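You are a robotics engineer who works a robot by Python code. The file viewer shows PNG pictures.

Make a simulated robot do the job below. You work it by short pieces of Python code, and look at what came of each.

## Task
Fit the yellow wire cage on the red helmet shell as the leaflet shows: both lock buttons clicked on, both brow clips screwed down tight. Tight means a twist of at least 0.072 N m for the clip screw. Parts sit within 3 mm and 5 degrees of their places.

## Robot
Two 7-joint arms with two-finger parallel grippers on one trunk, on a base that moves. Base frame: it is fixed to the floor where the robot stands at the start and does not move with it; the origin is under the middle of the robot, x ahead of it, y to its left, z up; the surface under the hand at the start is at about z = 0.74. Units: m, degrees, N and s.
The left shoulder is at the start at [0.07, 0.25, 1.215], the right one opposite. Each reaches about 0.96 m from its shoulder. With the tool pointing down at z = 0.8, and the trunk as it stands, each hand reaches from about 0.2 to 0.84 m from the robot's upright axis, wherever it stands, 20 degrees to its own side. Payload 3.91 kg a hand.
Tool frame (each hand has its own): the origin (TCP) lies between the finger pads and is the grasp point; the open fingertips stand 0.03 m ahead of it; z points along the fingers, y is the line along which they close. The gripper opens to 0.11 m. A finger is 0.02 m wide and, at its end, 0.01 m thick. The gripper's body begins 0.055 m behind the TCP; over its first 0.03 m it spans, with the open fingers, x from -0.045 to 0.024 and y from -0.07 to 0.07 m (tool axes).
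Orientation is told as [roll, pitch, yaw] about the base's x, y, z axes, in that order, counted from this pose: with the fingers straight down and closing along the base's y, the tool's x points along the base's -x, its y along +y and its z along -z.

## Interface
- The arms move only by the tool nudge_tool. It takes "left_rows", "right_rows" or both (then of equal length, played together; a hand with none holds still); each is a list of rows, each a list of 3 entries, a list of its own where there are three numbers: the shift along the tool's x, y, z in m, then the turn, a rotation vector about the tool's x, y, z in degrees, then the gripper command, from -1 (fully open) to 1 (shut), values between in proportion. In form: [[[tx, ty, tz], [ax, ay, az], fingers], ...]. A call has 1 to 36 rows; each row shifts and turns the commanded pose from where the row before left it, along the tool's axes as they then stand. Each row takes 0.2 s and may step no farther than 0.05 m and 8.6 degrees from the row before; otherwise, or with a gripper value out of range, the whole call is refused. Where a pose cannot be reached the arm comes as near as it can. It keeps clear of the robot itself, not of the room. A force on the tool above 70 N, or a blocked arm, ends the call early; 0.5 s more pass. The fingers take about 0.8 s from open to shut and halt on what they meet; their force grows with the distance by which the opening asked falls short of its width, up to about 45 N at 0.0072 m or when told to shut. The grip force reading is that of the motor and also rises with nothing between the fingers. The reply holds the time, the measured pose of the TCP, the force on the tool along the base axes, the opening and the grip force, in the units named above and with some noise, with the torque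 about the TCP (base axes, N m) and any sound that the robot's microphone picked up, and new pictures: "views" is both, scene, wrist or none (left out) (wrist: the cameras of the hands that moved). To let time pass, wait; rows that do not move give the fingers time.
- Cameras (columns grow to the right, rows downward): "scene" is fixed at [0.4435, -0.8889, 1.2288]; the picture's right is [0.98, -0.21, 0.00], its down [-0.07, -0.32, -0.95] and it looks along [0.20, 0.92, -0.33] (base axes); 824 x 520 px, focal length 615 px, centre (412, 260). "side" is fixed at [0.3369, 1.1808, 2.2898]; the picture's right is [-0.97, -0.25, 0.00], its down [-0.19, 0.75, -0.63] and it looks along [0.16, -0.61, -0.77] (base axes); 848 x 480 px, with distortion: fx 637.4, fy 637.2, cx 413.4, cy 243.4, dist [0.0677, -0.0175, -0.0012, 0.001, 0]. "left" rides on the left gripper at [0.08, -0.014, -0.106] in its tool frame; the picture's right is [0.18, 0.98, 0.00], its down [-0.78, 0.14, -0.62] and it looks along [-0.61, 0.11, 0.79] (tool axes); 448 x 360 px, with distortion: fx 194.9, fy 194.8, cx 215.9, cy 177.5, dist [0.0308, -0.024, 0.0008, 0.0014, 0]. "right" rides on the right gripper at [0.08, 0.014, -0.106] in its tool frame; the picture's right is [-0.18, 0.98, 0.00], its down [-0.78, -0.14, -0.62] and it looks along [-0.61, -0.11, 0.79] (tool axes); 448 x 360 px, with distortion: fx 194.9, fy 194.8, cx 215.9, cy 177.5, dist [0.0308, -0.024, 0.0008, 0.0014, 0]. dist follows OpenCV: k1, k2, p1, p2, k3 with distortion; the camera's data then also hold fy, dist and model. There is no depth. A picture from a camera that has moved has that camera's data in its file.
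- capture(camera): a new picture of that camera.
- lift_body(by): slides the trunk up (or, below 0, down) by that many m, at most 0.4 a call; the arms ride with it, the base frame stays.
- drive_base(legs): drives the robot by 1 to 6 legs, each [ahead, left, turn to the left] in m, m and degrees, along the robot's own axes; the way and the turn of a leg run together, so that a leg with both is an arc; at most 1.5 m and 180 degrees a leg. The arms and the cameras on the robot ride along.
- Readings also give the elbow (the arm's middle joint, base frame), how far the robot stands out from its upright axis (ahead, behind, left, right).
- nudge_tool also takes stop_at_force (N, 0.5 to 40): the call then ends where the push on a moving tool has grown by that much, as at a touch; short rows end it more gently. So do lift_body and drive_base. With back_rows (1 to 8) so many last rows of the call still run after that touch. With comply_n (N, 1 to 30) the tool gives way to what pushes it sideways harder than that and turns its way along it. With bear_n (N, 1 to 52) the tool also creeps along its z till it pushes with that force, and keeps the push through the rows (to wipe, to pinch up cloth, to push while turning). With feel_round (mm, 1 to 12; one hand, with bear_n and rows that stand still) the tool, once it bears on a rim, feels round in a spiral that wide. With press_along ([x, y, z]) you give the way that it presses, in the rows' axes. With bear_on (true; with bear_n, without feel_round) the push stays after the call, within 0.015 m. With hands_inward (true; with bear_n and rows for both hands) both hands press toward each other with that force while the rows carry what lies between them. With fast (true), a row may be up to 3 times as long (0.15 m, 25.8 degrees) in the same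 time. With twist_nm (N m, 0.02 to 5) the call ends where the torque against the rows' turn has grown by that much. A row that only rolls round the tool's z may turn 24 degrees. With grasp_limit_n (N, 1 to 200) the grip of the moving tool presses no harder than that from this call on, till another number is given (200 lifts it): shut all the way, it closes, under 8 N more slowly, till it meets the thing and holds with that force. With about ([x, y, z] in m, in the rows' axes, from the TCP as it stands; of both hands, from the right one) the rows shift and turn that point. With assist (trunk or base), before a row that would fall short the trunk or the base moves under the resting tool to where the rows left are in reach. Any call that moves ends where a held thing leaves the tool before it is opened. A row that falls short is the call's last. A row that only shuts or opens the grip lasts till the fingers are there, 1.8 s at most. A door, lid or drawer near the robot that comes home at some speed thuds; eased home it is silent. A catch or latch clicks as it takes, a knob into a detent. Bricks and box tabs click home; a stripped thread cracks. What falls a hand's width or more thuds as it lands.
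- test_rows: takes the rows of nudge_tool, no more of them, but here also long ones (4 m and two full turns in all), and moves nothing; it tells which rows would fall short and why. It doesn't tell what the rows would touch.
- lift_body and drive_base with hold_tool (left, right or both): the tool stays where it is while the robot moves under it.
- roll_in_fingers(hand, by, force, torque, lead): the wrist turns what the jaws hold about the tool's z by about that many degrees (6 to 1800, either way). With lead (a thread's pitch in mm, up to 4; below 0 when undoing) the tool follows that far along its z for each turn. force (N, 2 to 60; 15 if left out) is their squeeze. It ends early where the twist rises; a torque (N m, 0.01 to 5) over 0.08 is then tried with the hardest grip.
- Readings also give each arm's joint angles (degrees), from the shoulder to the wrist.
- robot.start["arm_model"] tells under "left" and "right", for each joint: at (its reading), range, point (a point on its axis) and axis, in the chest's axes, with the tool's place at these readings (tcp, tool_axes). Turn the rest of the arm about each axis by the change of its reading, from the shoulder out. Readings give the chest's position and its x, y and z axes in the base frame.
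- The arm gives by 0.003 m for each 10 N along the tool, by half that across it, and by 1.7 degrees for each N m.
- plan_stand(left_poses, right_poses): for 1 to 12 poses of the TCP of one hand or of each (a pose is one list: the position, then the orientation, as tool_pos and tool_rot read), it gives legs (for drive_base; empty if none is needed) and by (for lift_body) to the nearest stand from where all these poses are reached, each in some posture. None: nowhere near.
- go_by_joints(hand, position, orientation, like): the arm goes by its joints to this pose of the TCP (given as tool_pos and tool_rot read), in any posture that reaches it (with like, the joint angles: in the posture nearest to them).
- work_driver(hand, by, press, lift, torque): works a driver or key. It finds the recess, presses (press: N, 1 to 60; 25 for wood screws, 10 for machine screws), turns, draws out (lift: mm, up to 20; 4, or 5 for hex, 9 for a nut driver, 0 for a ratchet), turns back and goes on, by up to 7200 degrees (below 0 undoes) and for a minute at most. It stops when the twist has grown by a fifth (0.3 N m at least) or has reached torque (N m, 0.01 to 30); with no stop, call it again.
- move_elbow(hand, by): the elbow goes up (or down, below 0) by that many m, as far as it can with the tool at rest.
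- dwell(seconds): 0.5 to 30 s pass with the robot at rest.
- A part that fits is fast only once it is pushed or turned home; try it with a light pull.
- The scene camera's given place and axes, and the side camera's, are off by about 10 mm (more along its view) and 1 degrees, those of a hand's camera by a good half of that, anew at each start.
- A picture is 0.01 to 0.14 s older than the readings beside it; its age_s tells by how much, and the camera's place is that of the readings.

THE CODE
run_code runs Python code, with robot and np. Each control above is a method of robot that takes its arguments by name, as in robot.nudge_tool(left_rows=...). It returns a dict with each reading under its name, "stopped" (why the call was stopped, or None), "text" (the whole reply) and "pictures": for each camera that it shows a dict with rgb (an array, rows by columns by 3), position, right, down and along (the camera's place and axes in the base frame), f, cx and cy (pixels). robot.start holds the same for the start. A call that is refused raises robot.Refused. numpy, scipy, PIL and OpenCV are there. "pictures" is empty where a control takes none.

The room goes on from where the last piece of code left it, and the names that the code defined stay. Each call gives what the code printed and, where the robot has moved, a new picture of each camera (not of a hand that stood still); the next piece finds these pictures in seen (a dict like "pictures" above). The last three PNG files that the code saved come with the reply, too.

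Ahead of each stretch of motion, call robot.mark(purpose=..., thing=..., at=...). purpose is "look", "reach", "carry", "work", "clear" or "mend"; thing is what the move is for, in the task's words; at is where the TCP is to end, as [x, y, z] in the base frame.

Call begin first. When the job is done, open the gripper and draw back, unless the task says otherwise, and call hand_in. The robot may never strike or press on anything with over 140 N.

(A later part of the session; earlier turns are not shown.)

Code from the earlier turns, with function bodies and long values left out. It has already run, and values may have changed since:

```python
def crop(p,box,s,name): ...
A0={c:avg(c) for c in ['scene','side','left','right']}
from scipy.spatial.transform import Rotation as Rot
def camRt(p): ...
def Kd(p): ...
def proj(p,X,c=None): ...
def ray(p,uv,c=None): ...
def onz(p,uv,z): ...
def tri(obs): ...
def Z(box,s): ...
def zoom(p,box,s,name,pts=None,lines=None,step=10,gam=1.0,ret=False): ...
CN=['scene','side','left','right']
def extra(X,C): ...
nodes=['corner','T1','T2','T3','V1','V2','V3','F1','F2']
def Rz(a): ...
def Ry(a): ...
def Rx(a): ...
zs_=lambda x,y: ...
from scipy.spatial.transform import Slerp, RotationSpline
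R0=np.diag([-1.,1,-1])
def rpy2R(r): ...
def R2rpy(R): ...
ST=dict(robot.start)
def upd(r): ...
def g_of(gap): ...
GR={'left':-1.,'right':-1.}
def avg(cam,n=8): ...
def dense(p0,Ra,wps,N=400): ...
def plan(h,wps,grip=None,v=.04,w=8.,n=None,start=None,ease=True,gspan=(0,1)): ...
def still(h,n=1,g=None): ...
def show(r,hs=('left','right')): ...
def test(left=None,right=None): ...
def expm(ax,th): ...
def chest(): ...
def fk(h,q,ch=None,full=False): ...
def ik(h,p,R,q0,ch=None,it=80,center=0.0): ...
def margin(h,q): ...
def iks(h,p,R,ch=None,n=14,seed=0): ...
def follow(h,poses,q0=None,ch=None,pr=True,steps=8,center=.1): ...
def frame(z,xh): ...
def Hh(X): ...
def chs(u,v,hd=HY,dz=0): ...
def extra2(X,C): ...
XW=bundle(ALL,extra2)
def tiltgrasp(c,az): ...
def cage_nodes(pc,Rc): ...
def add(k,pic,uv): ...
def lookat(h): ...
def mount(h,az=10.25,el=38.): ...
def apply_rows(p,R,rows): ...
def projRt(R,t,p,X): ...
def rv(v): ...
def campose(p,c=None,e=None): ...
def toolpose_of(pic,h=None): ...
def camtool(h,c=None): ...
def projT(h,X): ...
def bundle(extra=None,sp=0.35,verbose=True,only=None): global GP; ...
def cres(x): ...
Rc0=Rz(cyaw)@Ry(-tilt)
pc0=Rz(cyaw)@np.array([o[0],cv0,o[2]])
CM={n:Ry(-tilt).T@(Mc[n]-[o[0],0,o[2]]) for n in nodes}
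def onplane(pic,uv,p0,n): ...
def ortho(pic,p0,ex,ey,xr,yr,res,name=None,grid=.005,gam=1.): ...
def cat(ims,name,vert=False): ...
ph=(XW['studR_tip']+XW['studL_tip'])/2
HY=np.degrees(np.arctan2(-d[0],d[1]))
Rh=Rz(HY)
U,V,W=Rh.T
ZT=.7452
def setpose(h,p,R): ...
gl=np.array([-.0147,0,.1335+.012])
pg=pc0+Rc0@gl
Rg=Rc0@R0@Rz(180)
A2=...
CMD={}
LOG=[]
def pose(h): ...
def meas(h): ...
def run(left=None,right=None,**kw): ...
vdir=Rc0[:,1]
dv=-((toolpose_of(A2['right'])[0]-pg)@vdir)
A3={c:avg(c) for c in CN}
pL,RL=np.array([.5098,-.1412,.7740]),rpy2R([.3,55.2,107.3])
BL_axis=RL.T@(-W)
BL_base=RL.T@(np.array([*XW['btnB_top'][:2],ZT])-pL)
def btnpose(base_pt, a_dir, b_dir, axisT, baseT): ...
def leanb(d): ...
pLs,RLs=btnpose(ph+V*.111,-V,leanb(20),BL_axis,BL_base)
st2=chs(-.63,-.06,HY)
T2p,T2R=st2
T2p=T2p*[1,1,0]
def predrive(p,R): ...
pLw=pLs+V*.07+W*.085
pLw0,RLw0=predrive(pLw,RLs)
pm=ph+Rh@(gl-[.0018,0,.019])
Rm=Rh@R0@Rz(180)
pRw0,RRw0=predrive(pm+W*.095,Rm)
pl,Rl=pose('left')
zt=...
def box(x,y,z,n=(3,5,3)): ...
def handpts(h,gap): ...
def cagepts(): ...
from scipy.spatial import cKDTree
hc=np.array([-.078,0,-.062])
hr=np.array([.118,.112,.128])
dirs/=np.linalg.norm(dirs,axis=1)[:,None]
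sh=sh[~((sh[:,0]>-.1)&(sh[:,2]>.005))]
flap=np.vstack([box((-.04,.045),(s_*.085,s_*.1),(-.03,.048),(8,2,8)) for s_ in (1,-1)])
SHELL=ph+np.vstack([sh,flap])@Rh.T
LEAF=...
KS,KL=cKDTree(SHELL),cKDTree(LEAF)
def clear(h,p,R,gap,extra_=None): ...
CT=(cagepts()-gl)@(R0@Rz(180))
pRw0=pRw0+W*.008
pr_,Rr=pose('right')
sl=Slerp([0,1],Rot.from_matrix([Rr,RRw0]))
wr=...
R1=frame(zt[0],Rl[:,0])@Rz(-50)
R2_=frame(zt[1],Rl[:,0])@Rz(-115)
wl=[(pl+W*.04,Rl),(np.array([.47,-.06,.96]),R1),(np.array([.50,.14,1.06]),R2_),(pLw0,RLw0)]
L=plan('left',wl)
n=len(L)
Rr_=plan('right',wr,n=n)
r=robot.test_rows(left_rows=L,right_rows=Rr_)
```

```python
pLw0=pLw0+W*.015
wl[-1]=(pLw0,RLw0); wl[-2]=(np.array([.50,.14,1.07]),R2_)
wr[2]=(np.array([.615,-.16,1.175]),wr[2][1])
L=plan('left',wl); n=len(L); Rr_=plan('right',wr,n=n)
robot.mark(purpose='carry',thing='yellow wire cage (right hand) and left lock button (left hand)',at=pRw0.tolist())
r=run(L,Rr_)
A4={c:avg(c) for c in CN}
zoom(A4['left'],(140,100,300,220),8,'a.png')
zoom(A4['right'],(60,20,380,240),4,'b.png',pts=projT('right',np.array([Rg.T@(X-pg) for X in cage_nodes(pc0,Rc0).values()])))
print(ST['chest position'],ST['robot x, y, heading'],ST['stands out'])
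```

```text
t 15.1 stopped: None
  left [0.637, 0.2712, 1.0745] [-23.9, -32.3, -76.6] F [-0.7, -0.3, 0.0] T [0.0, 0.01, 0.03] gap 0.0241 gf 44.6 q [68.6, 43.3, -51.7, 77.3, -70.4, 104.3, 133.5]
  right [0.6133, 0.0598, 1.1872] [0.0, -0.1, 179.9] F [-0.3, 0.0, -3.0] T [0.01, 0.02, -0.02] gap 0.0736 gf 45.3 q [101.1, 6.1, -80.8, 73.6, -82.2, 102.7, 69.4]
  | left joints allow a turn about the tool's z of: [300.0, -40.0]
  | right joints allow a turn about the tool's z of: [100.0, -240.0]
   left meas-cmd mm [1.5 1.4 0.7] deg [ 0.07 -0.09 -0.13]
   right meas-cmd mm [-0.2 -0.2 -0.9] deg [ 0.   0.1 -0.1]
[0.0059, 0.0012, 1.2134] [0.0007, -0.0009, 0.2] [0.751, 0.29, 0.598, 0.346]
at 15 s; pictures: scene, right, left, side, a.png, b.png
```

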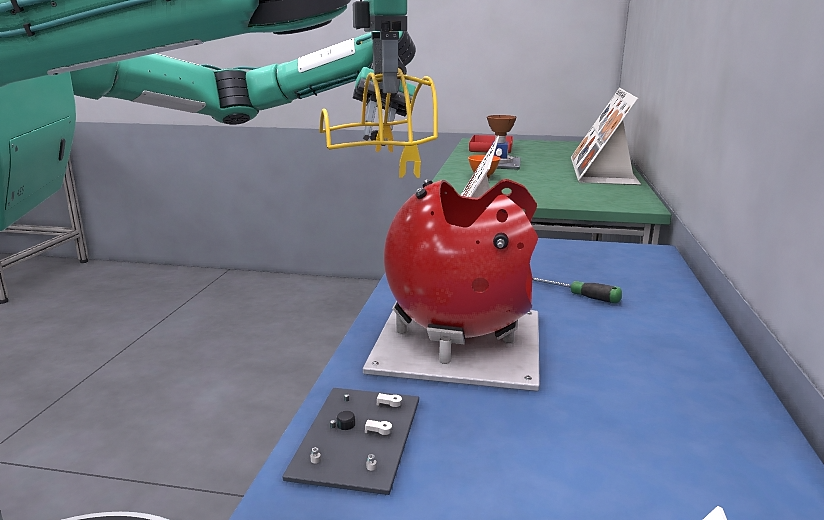

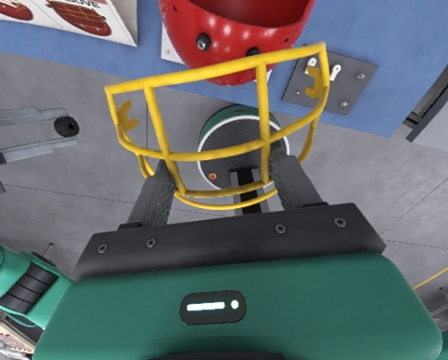

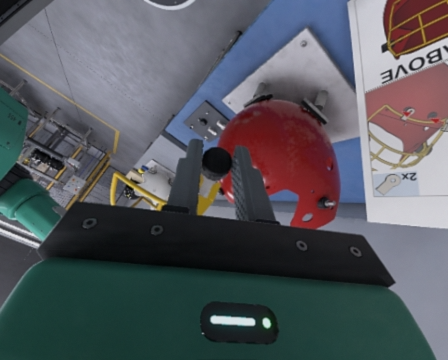

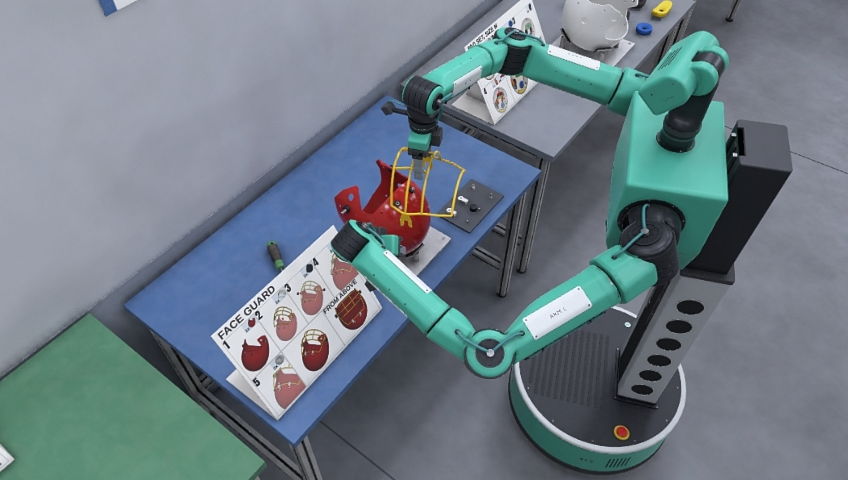

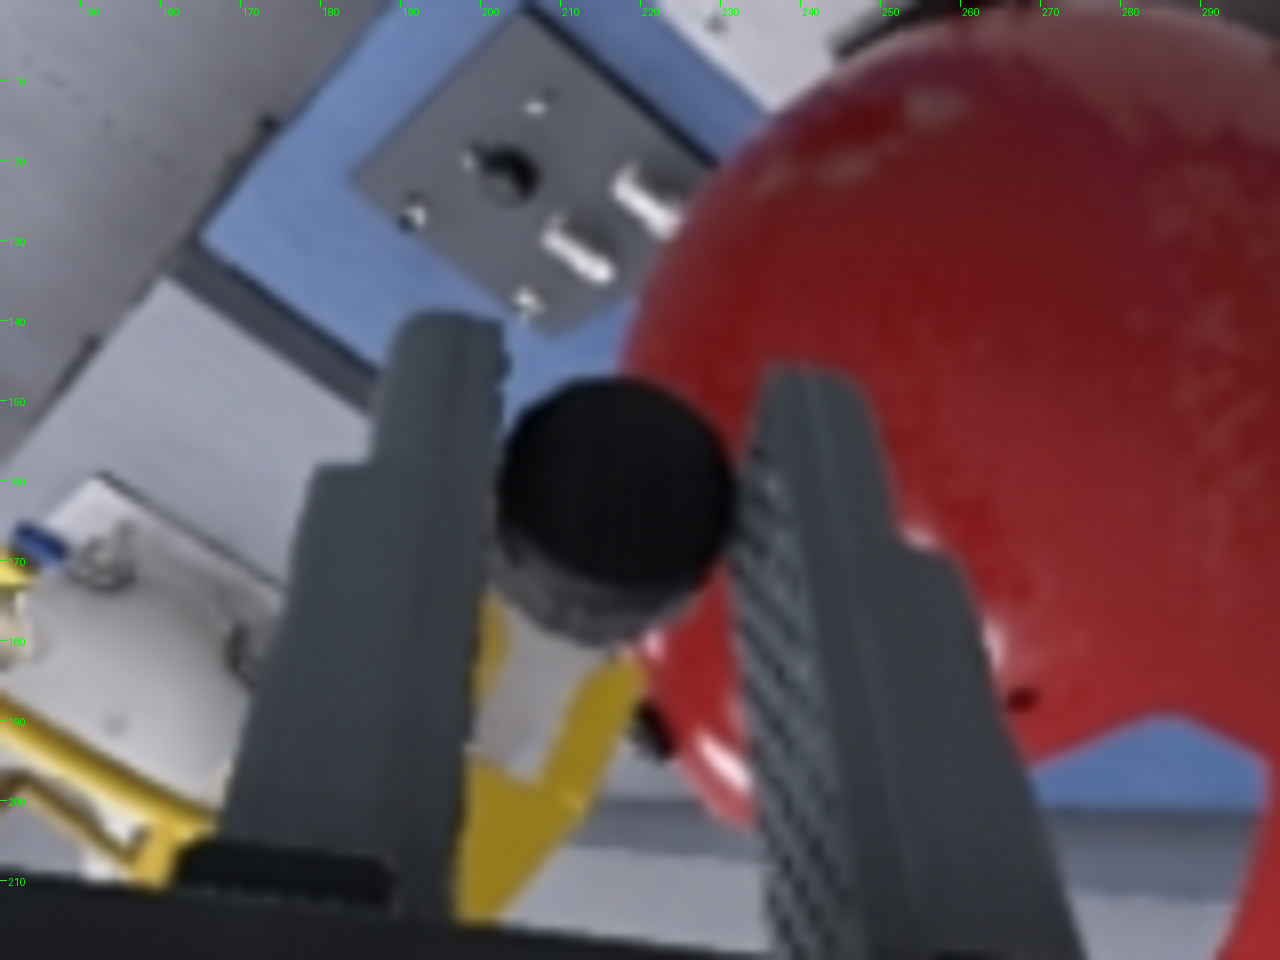

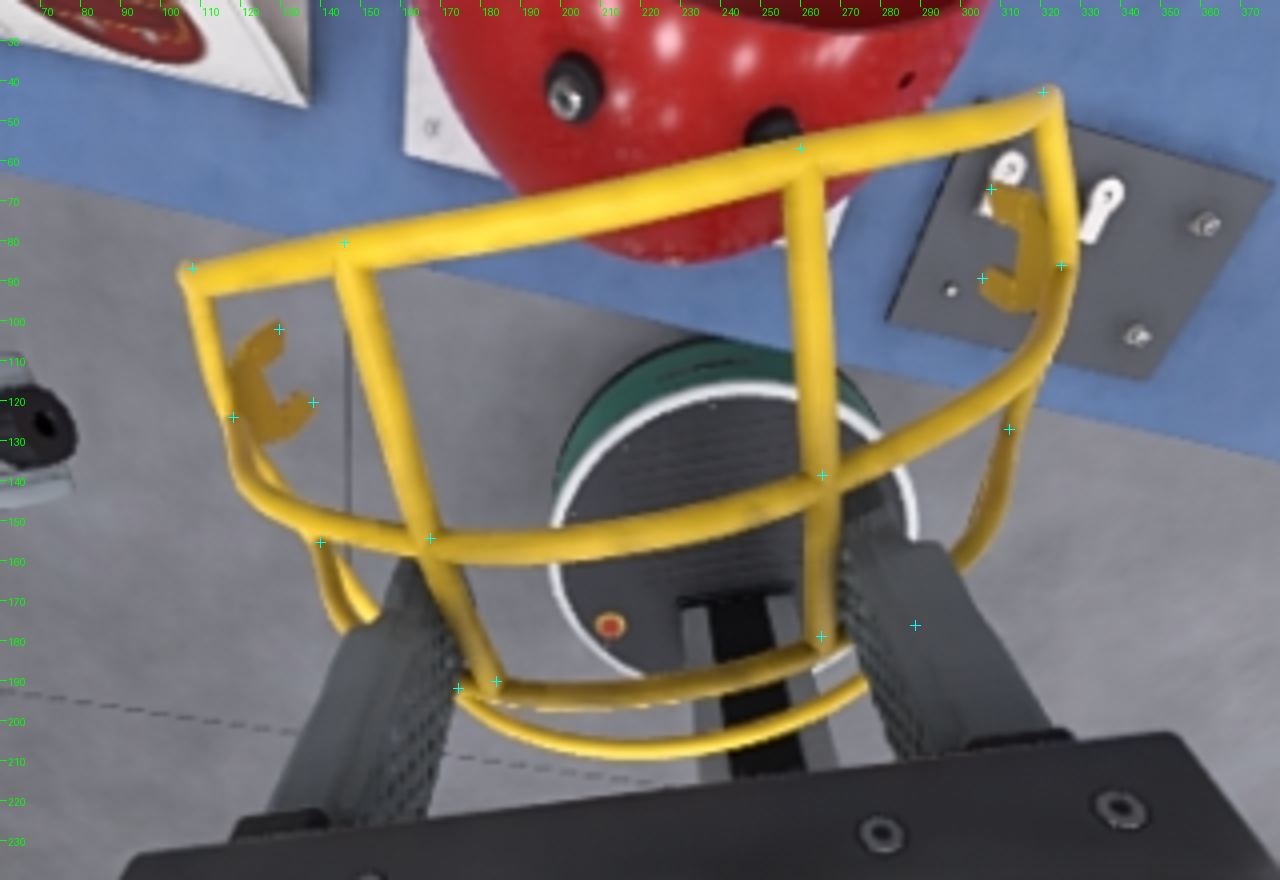

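```python
pts=np.array([XW[k] for k in XW if not k.startswith('cage0')])
zoom(A4['left'],(170,10,448,240),5,'a.png',pts=proj(A4['left'],pts)+.5)
zoom(A4['right'],(150,0,400,130),6,'b.png',pts=proj(A4['right'],pts)+.5)
im=zoom(A4['left'],(350,0,448,200),7,None).rotate(180); im.save('c.png')
th=np.radians(HY); leg=Rz(-HY/2)@T2p/(2*np.sin(th/2)/th); print(leg)
for f in np.linspace(.01,1,9):
    Rb_=Rz(HY*f); pb_=Rz(HY*f/2)@leg*f*(2*np.sin(th*f/2)/(th*f))
    PL=clear('left',pb_+Rb_@pLw0,Rb_@RLw0,.024); PR=clear('right',pb_+Rb_@pRw0,Rb_@RRw0,.074,CT)
    print(round(f,2),Hh(pb_)[:2],np.round([KS.query(PL)[0].min(),KS.query(PR)[0].min(),KL.query(PL)[0].min(),KL.query(PR)[0].min()],3))
```

```text
[0.1478 0.2139 0.    ]
0.01 [-0.7304 -0.2951] [0.163 0.054 0.174 0.185]
0.13 [-0.7231 -0.2638] [0.152 0.05  0.148 0.162]
0.26 [-0.7143 -0.2329] [0.143 0.052 0.122 0.14 ]
0.38 [-0.7039 -0.2024] [0.137 0.048 0.098 0.12 ]
0.5 [-0.6921 -0.1725] [0.123 0.04  0.081 0.101]
0.63 [-0.6787 -0.1432] [0.11  0.036 0.055 0.089]
0.75 [-0.6639 -0.1147] [0.103 0.037 0.04  0.085]
0.88 [-0.6476 -0.0869] [0.099 0.036 0.045 0.089]
1.0 [-0.63 -0.06] [0.094 0.037 0.056 0.096]
at 15 s; pictures: a.png, b.png, c.png
```

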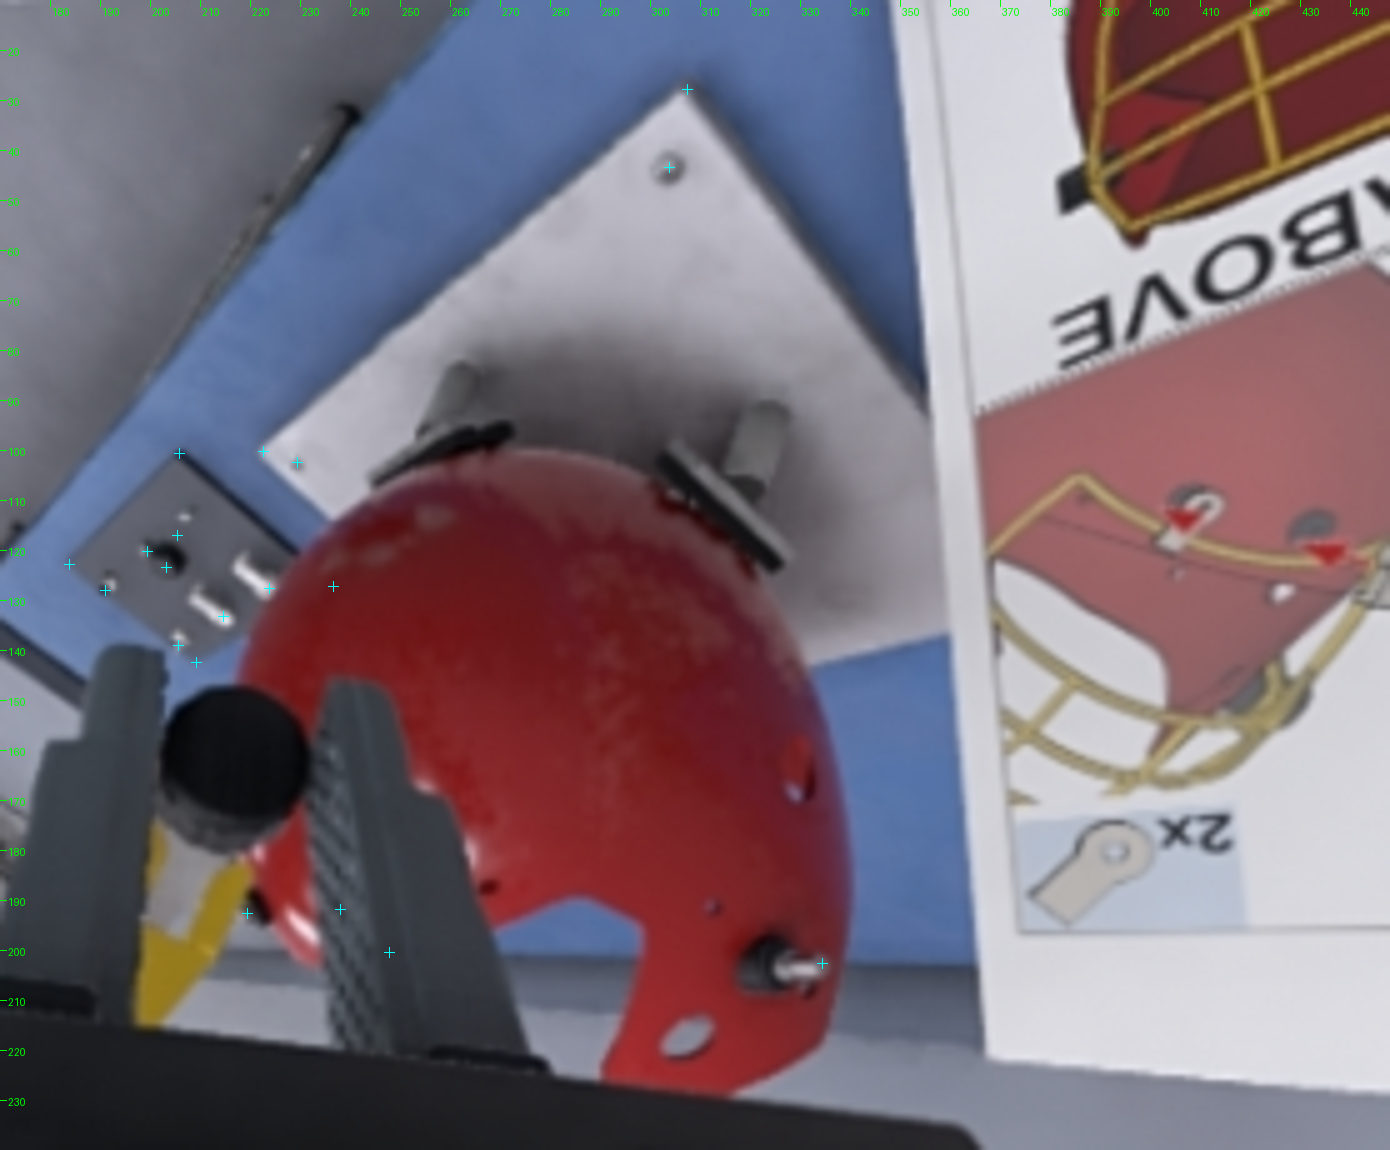

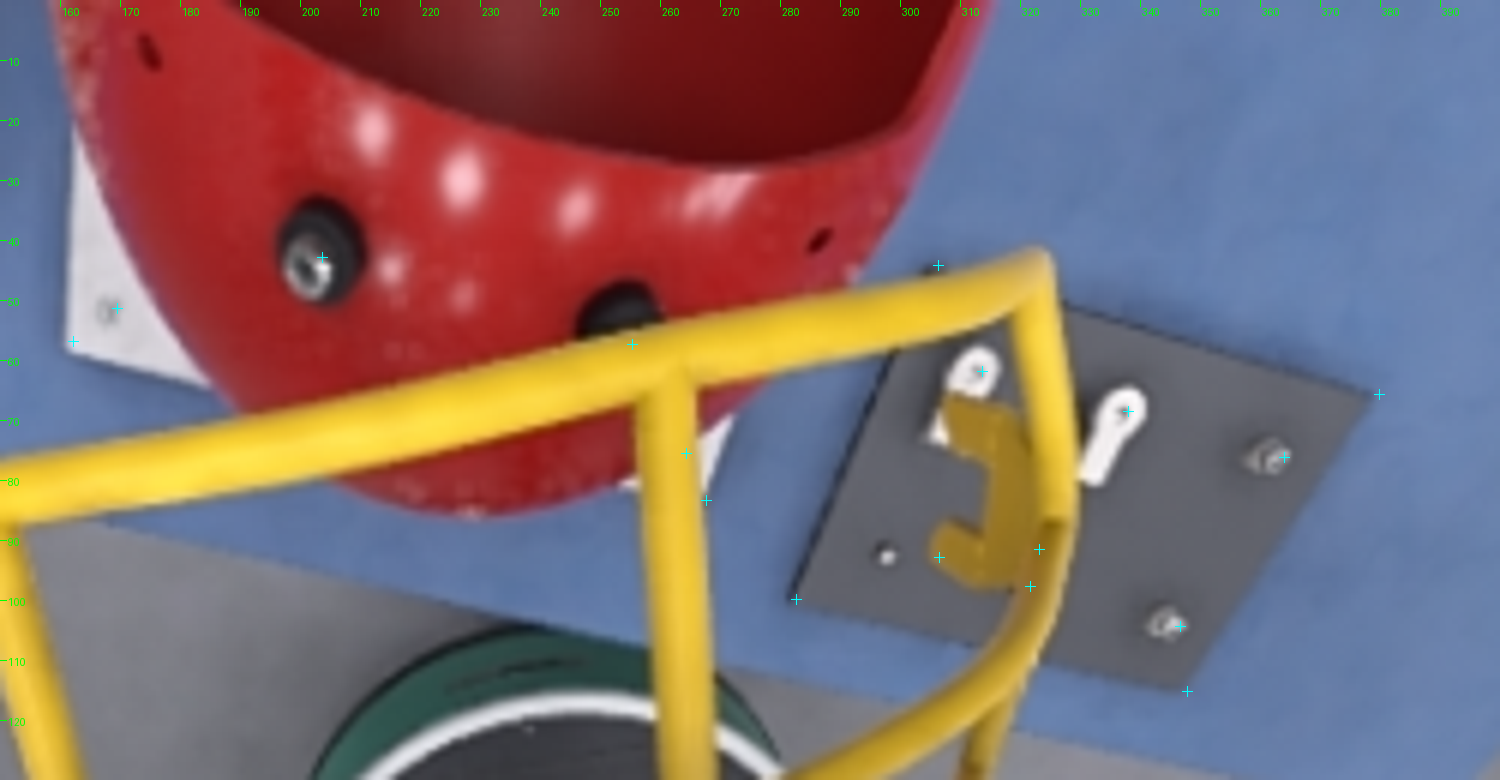

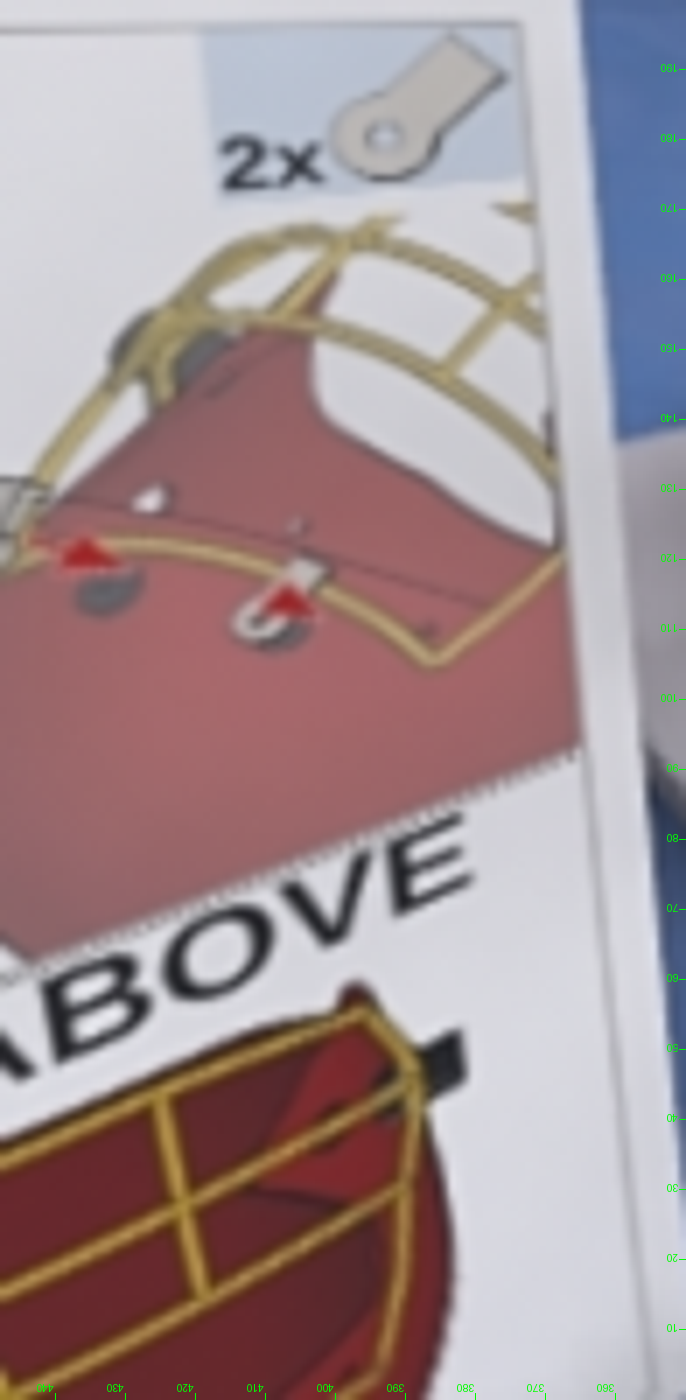

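```python
a=Z((170,10),5); b=Z((150,0),6)
for k,uv in dict(plate_fl=(686,85),pscrew_fl=(669,168),plate_nl=(259,452),pscrew_nl=(298,462),tray_near_left=(66,562),tray_far_left=(177,451),studL_tip=(820,968)).items(): add(k,A4['left'],a(*uv))
for k,uv in dict(postL=(309,271),plate_fl=(66,351),pscrew_fl=(109,313),clipA_hole=(1124,413),clipB_hole=(977,373),tray_far_left=(790,603),tray_near_left=(1182,693),tray_near_right=(1374,398)).items(): add(k,A4['right'],b(*uv))
robot.mark(purpose='carry',thing='yellow wire cage',at=(pm+W*.103).tolist())
old=np.array(ST['robot x, y, heading'])
r=upd(robot.drive_base(legs=[[float(leg[0]),float(leg[1]),float(HY-0.2)]])); show(r); print(ST['robot x, y, heading'],ST['chest position'],T2p)
def ride(old,new):
    Rd=Rz(new[2]-old[2])
    for h in CMD: p_,R_=CMD[h]; CMD[h]=(Rd@(p_-[old[0],old[1],0])+[new[0],new[1],0],Rd@R_)
ride(old,np.array(ST['robot x, y, heading']))
A5={c:avg(c) for c in CN}
for h in CMD: pt,Rt=toolpose_of(A5[h]); print(h,CMD[h][0],R2rpy(CMD[h][1]),pt,R2rpy(Rt))
pts=np.array([XW[k] for k in XW if not k.startswith('cage0')])
zoom(A5['left'],(100,0,448,240),4,'a.png',pts=proj(A5['left'],pts)+.5)
zoom(A5['right'],(80,20,400,230),5,'b.png',pts=proj(A5['right'],pts)+.5)
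```

```text
t 17.4 stopped: None
  left [0.8801, 0.1647, 1.0723] [-23.9, -32.6, -100.5] F [-1.0, 0.7, 0.2] T [0.02, -0.02, -0.01] gap 0.0241 gf 44.9 q [68.5, 43.3, -51.7, 77.2, -70.4, 104.3, 133.4]
  right [0.7731, -0.0209, 1.1852] [0.0, -0.1, 155.9] F [1.9, 0.1, -3.0] T [0.03, -0.01, -0.04] gap 0.0736 gf 44.7 q [101.1, 6.1, -80.8, 73.6, -82.2, 102.8, 69.3]
[0.1872, 0.1745, -24.1] [0.1944, 0.1729, 1.2133] [0.1866 0.1785 0.    ]
left [0.8772 0.16   1.0738] [ -24.0258  -32.3466 -100.703 ] [0.8812 0.1635 1.0724] [ -23.8258  -32.6058 -100.5367]
right [ 0.7708 -0.0222  1.1881] [  0.    0.  155.7] [ 0.7729 -0.0229  1.1864] [  0.0087  -0.0857 156.0066]
at 17 s; pictures: scene, right, left, side, a.png, b.png
```

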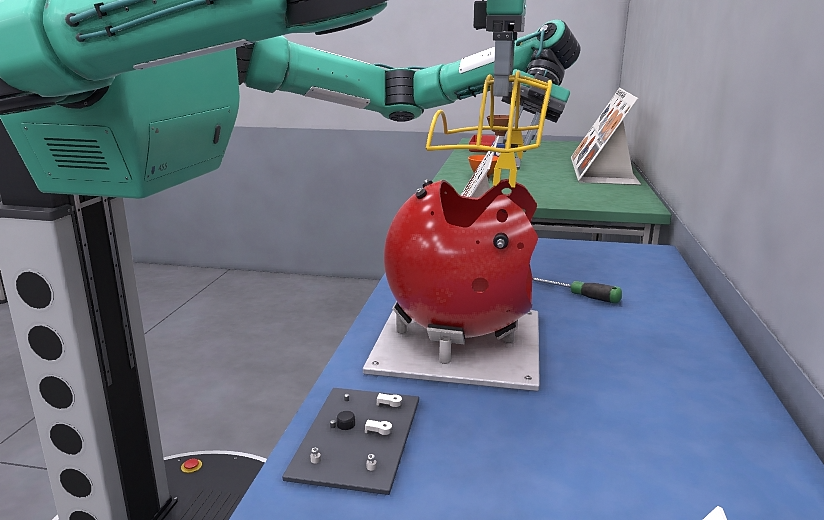

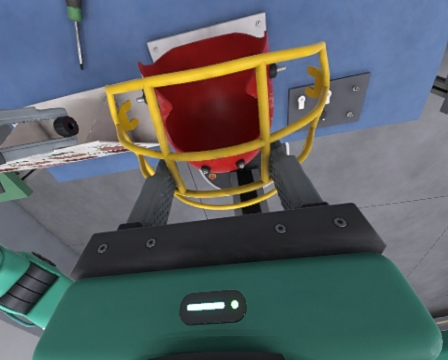

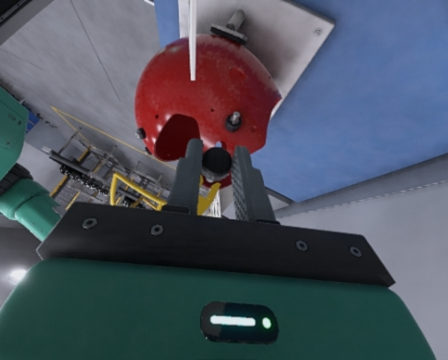

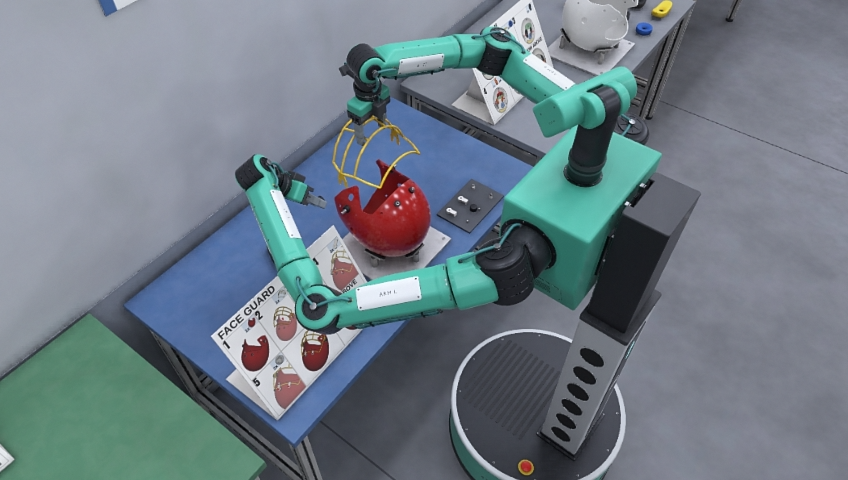

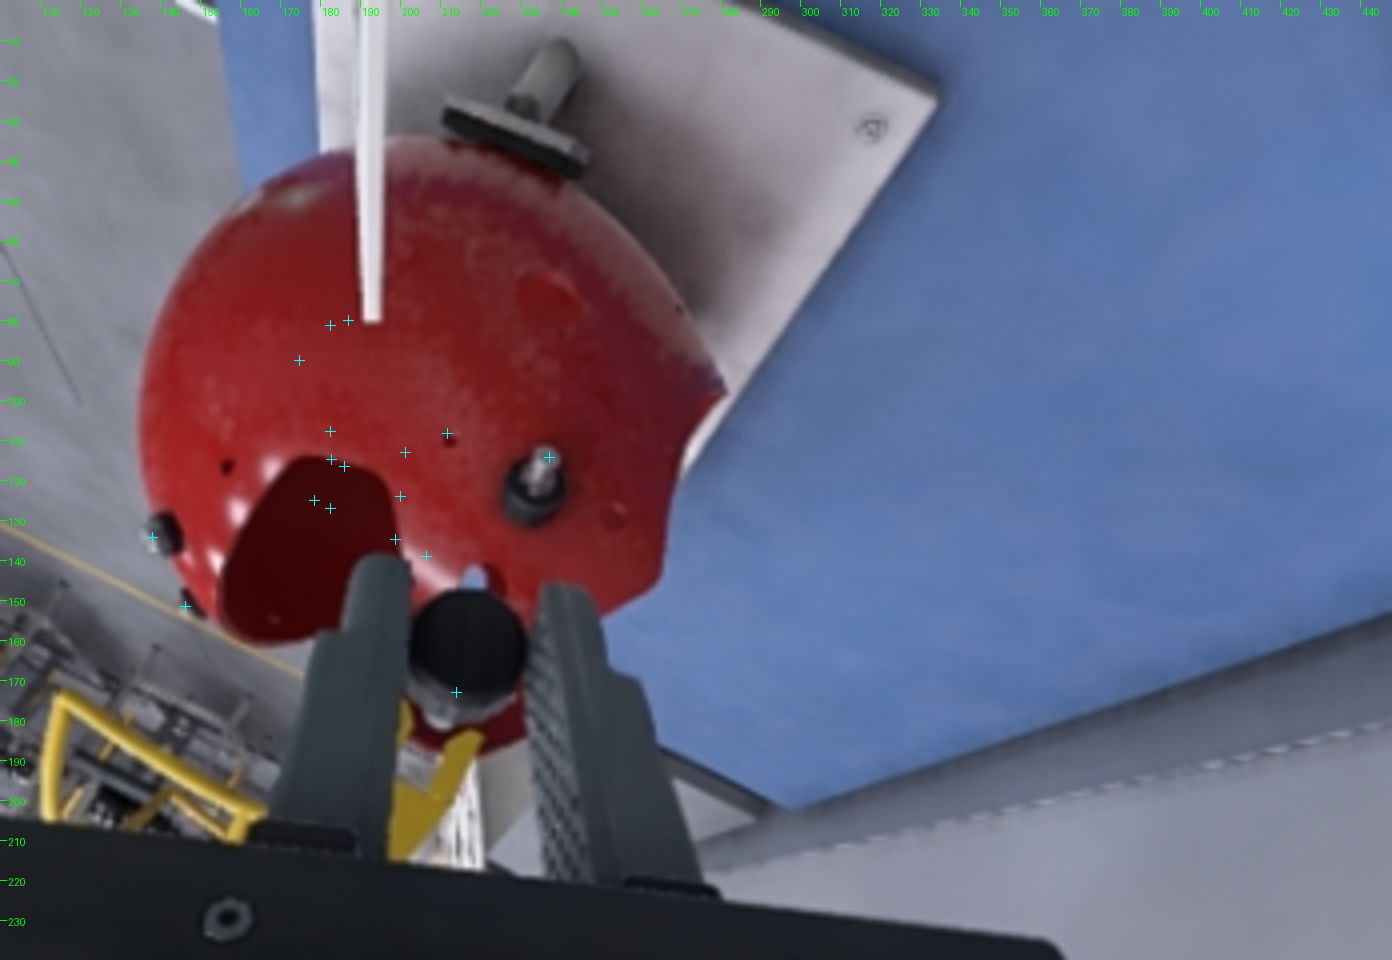

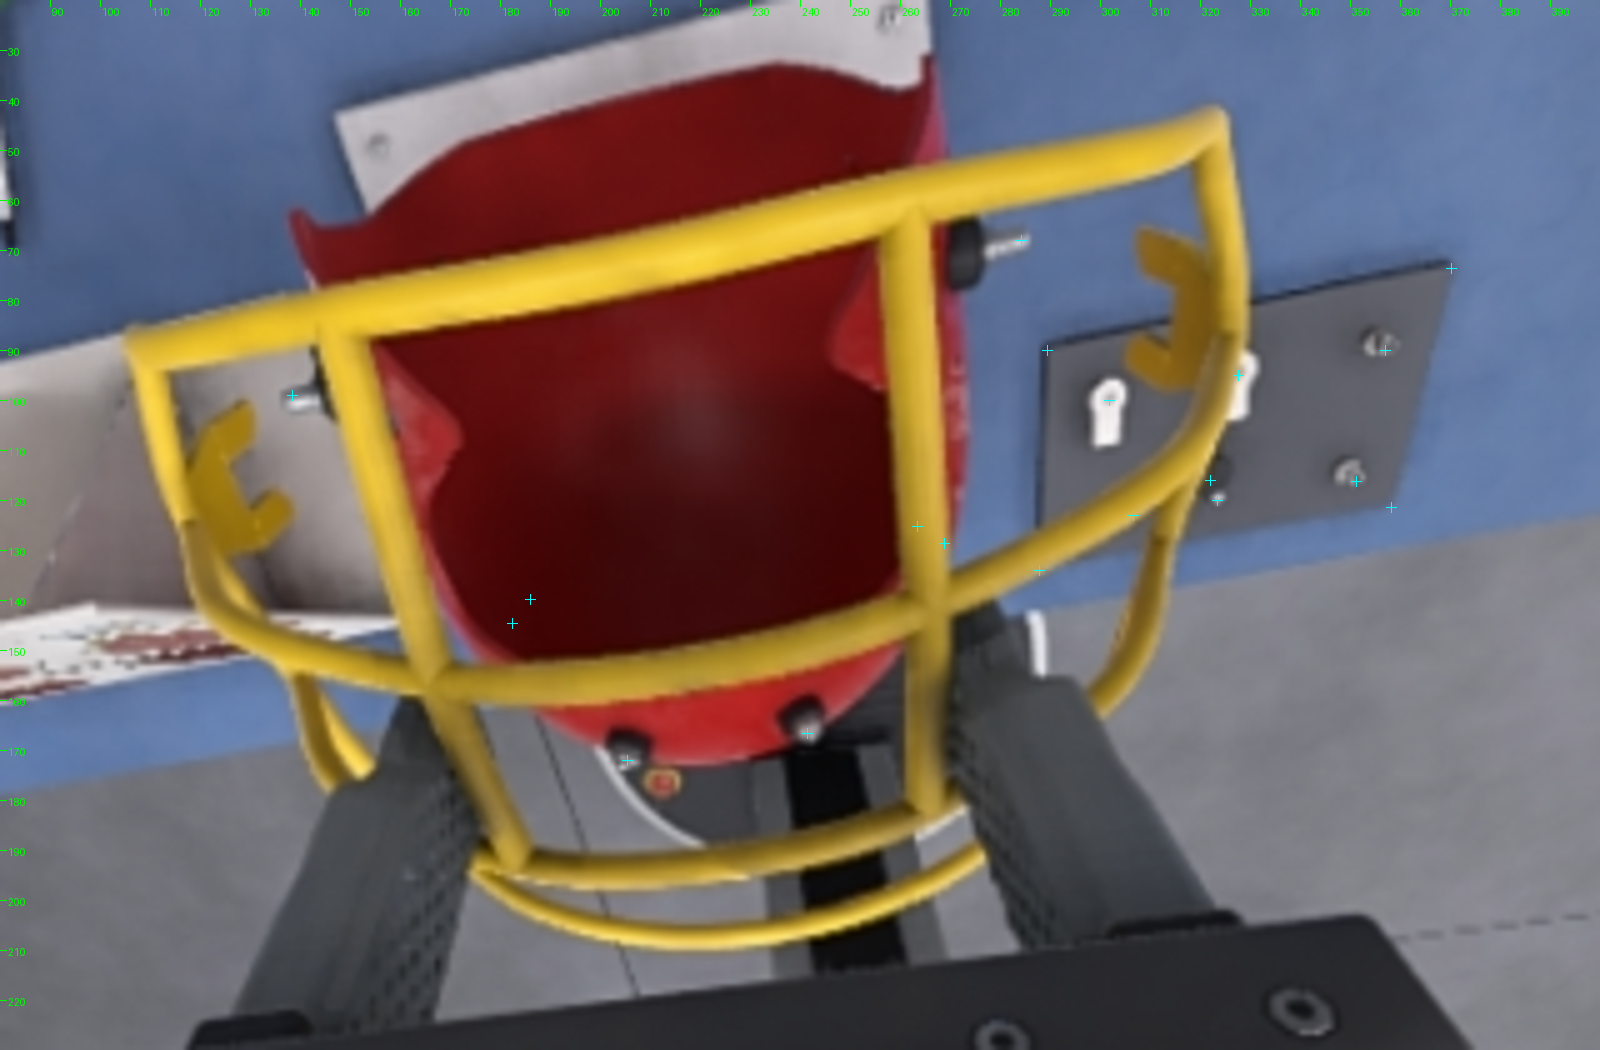

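```python
cat([zoom(A5['right'],(110,80,160,135),12,None),zoom(A5['right'],(260,55,330,110),12,None)],'a.png')
cat([zoom(A5['left'],(215,100,260,140),14,None,gam=.7),zoom(A4['left'],(305,185,345,225),14,None,gam=.7)],'b.png')
cn=cage_nodes(np.zeros(3),np.eye(3))
pt,Rt=toolpose_of(A5['right'])
zoom(A5['scene'],(415,60,565,200),9,'c.png',pts=proj(A5['scene'],np.array([pt+Rt@(Rg.T@(X-pg)) for X in cage_nodes(pc0,Rc0).values()]))+.5)
```

```text
at 17 s; pictures: a.png, b.png, c.png
```

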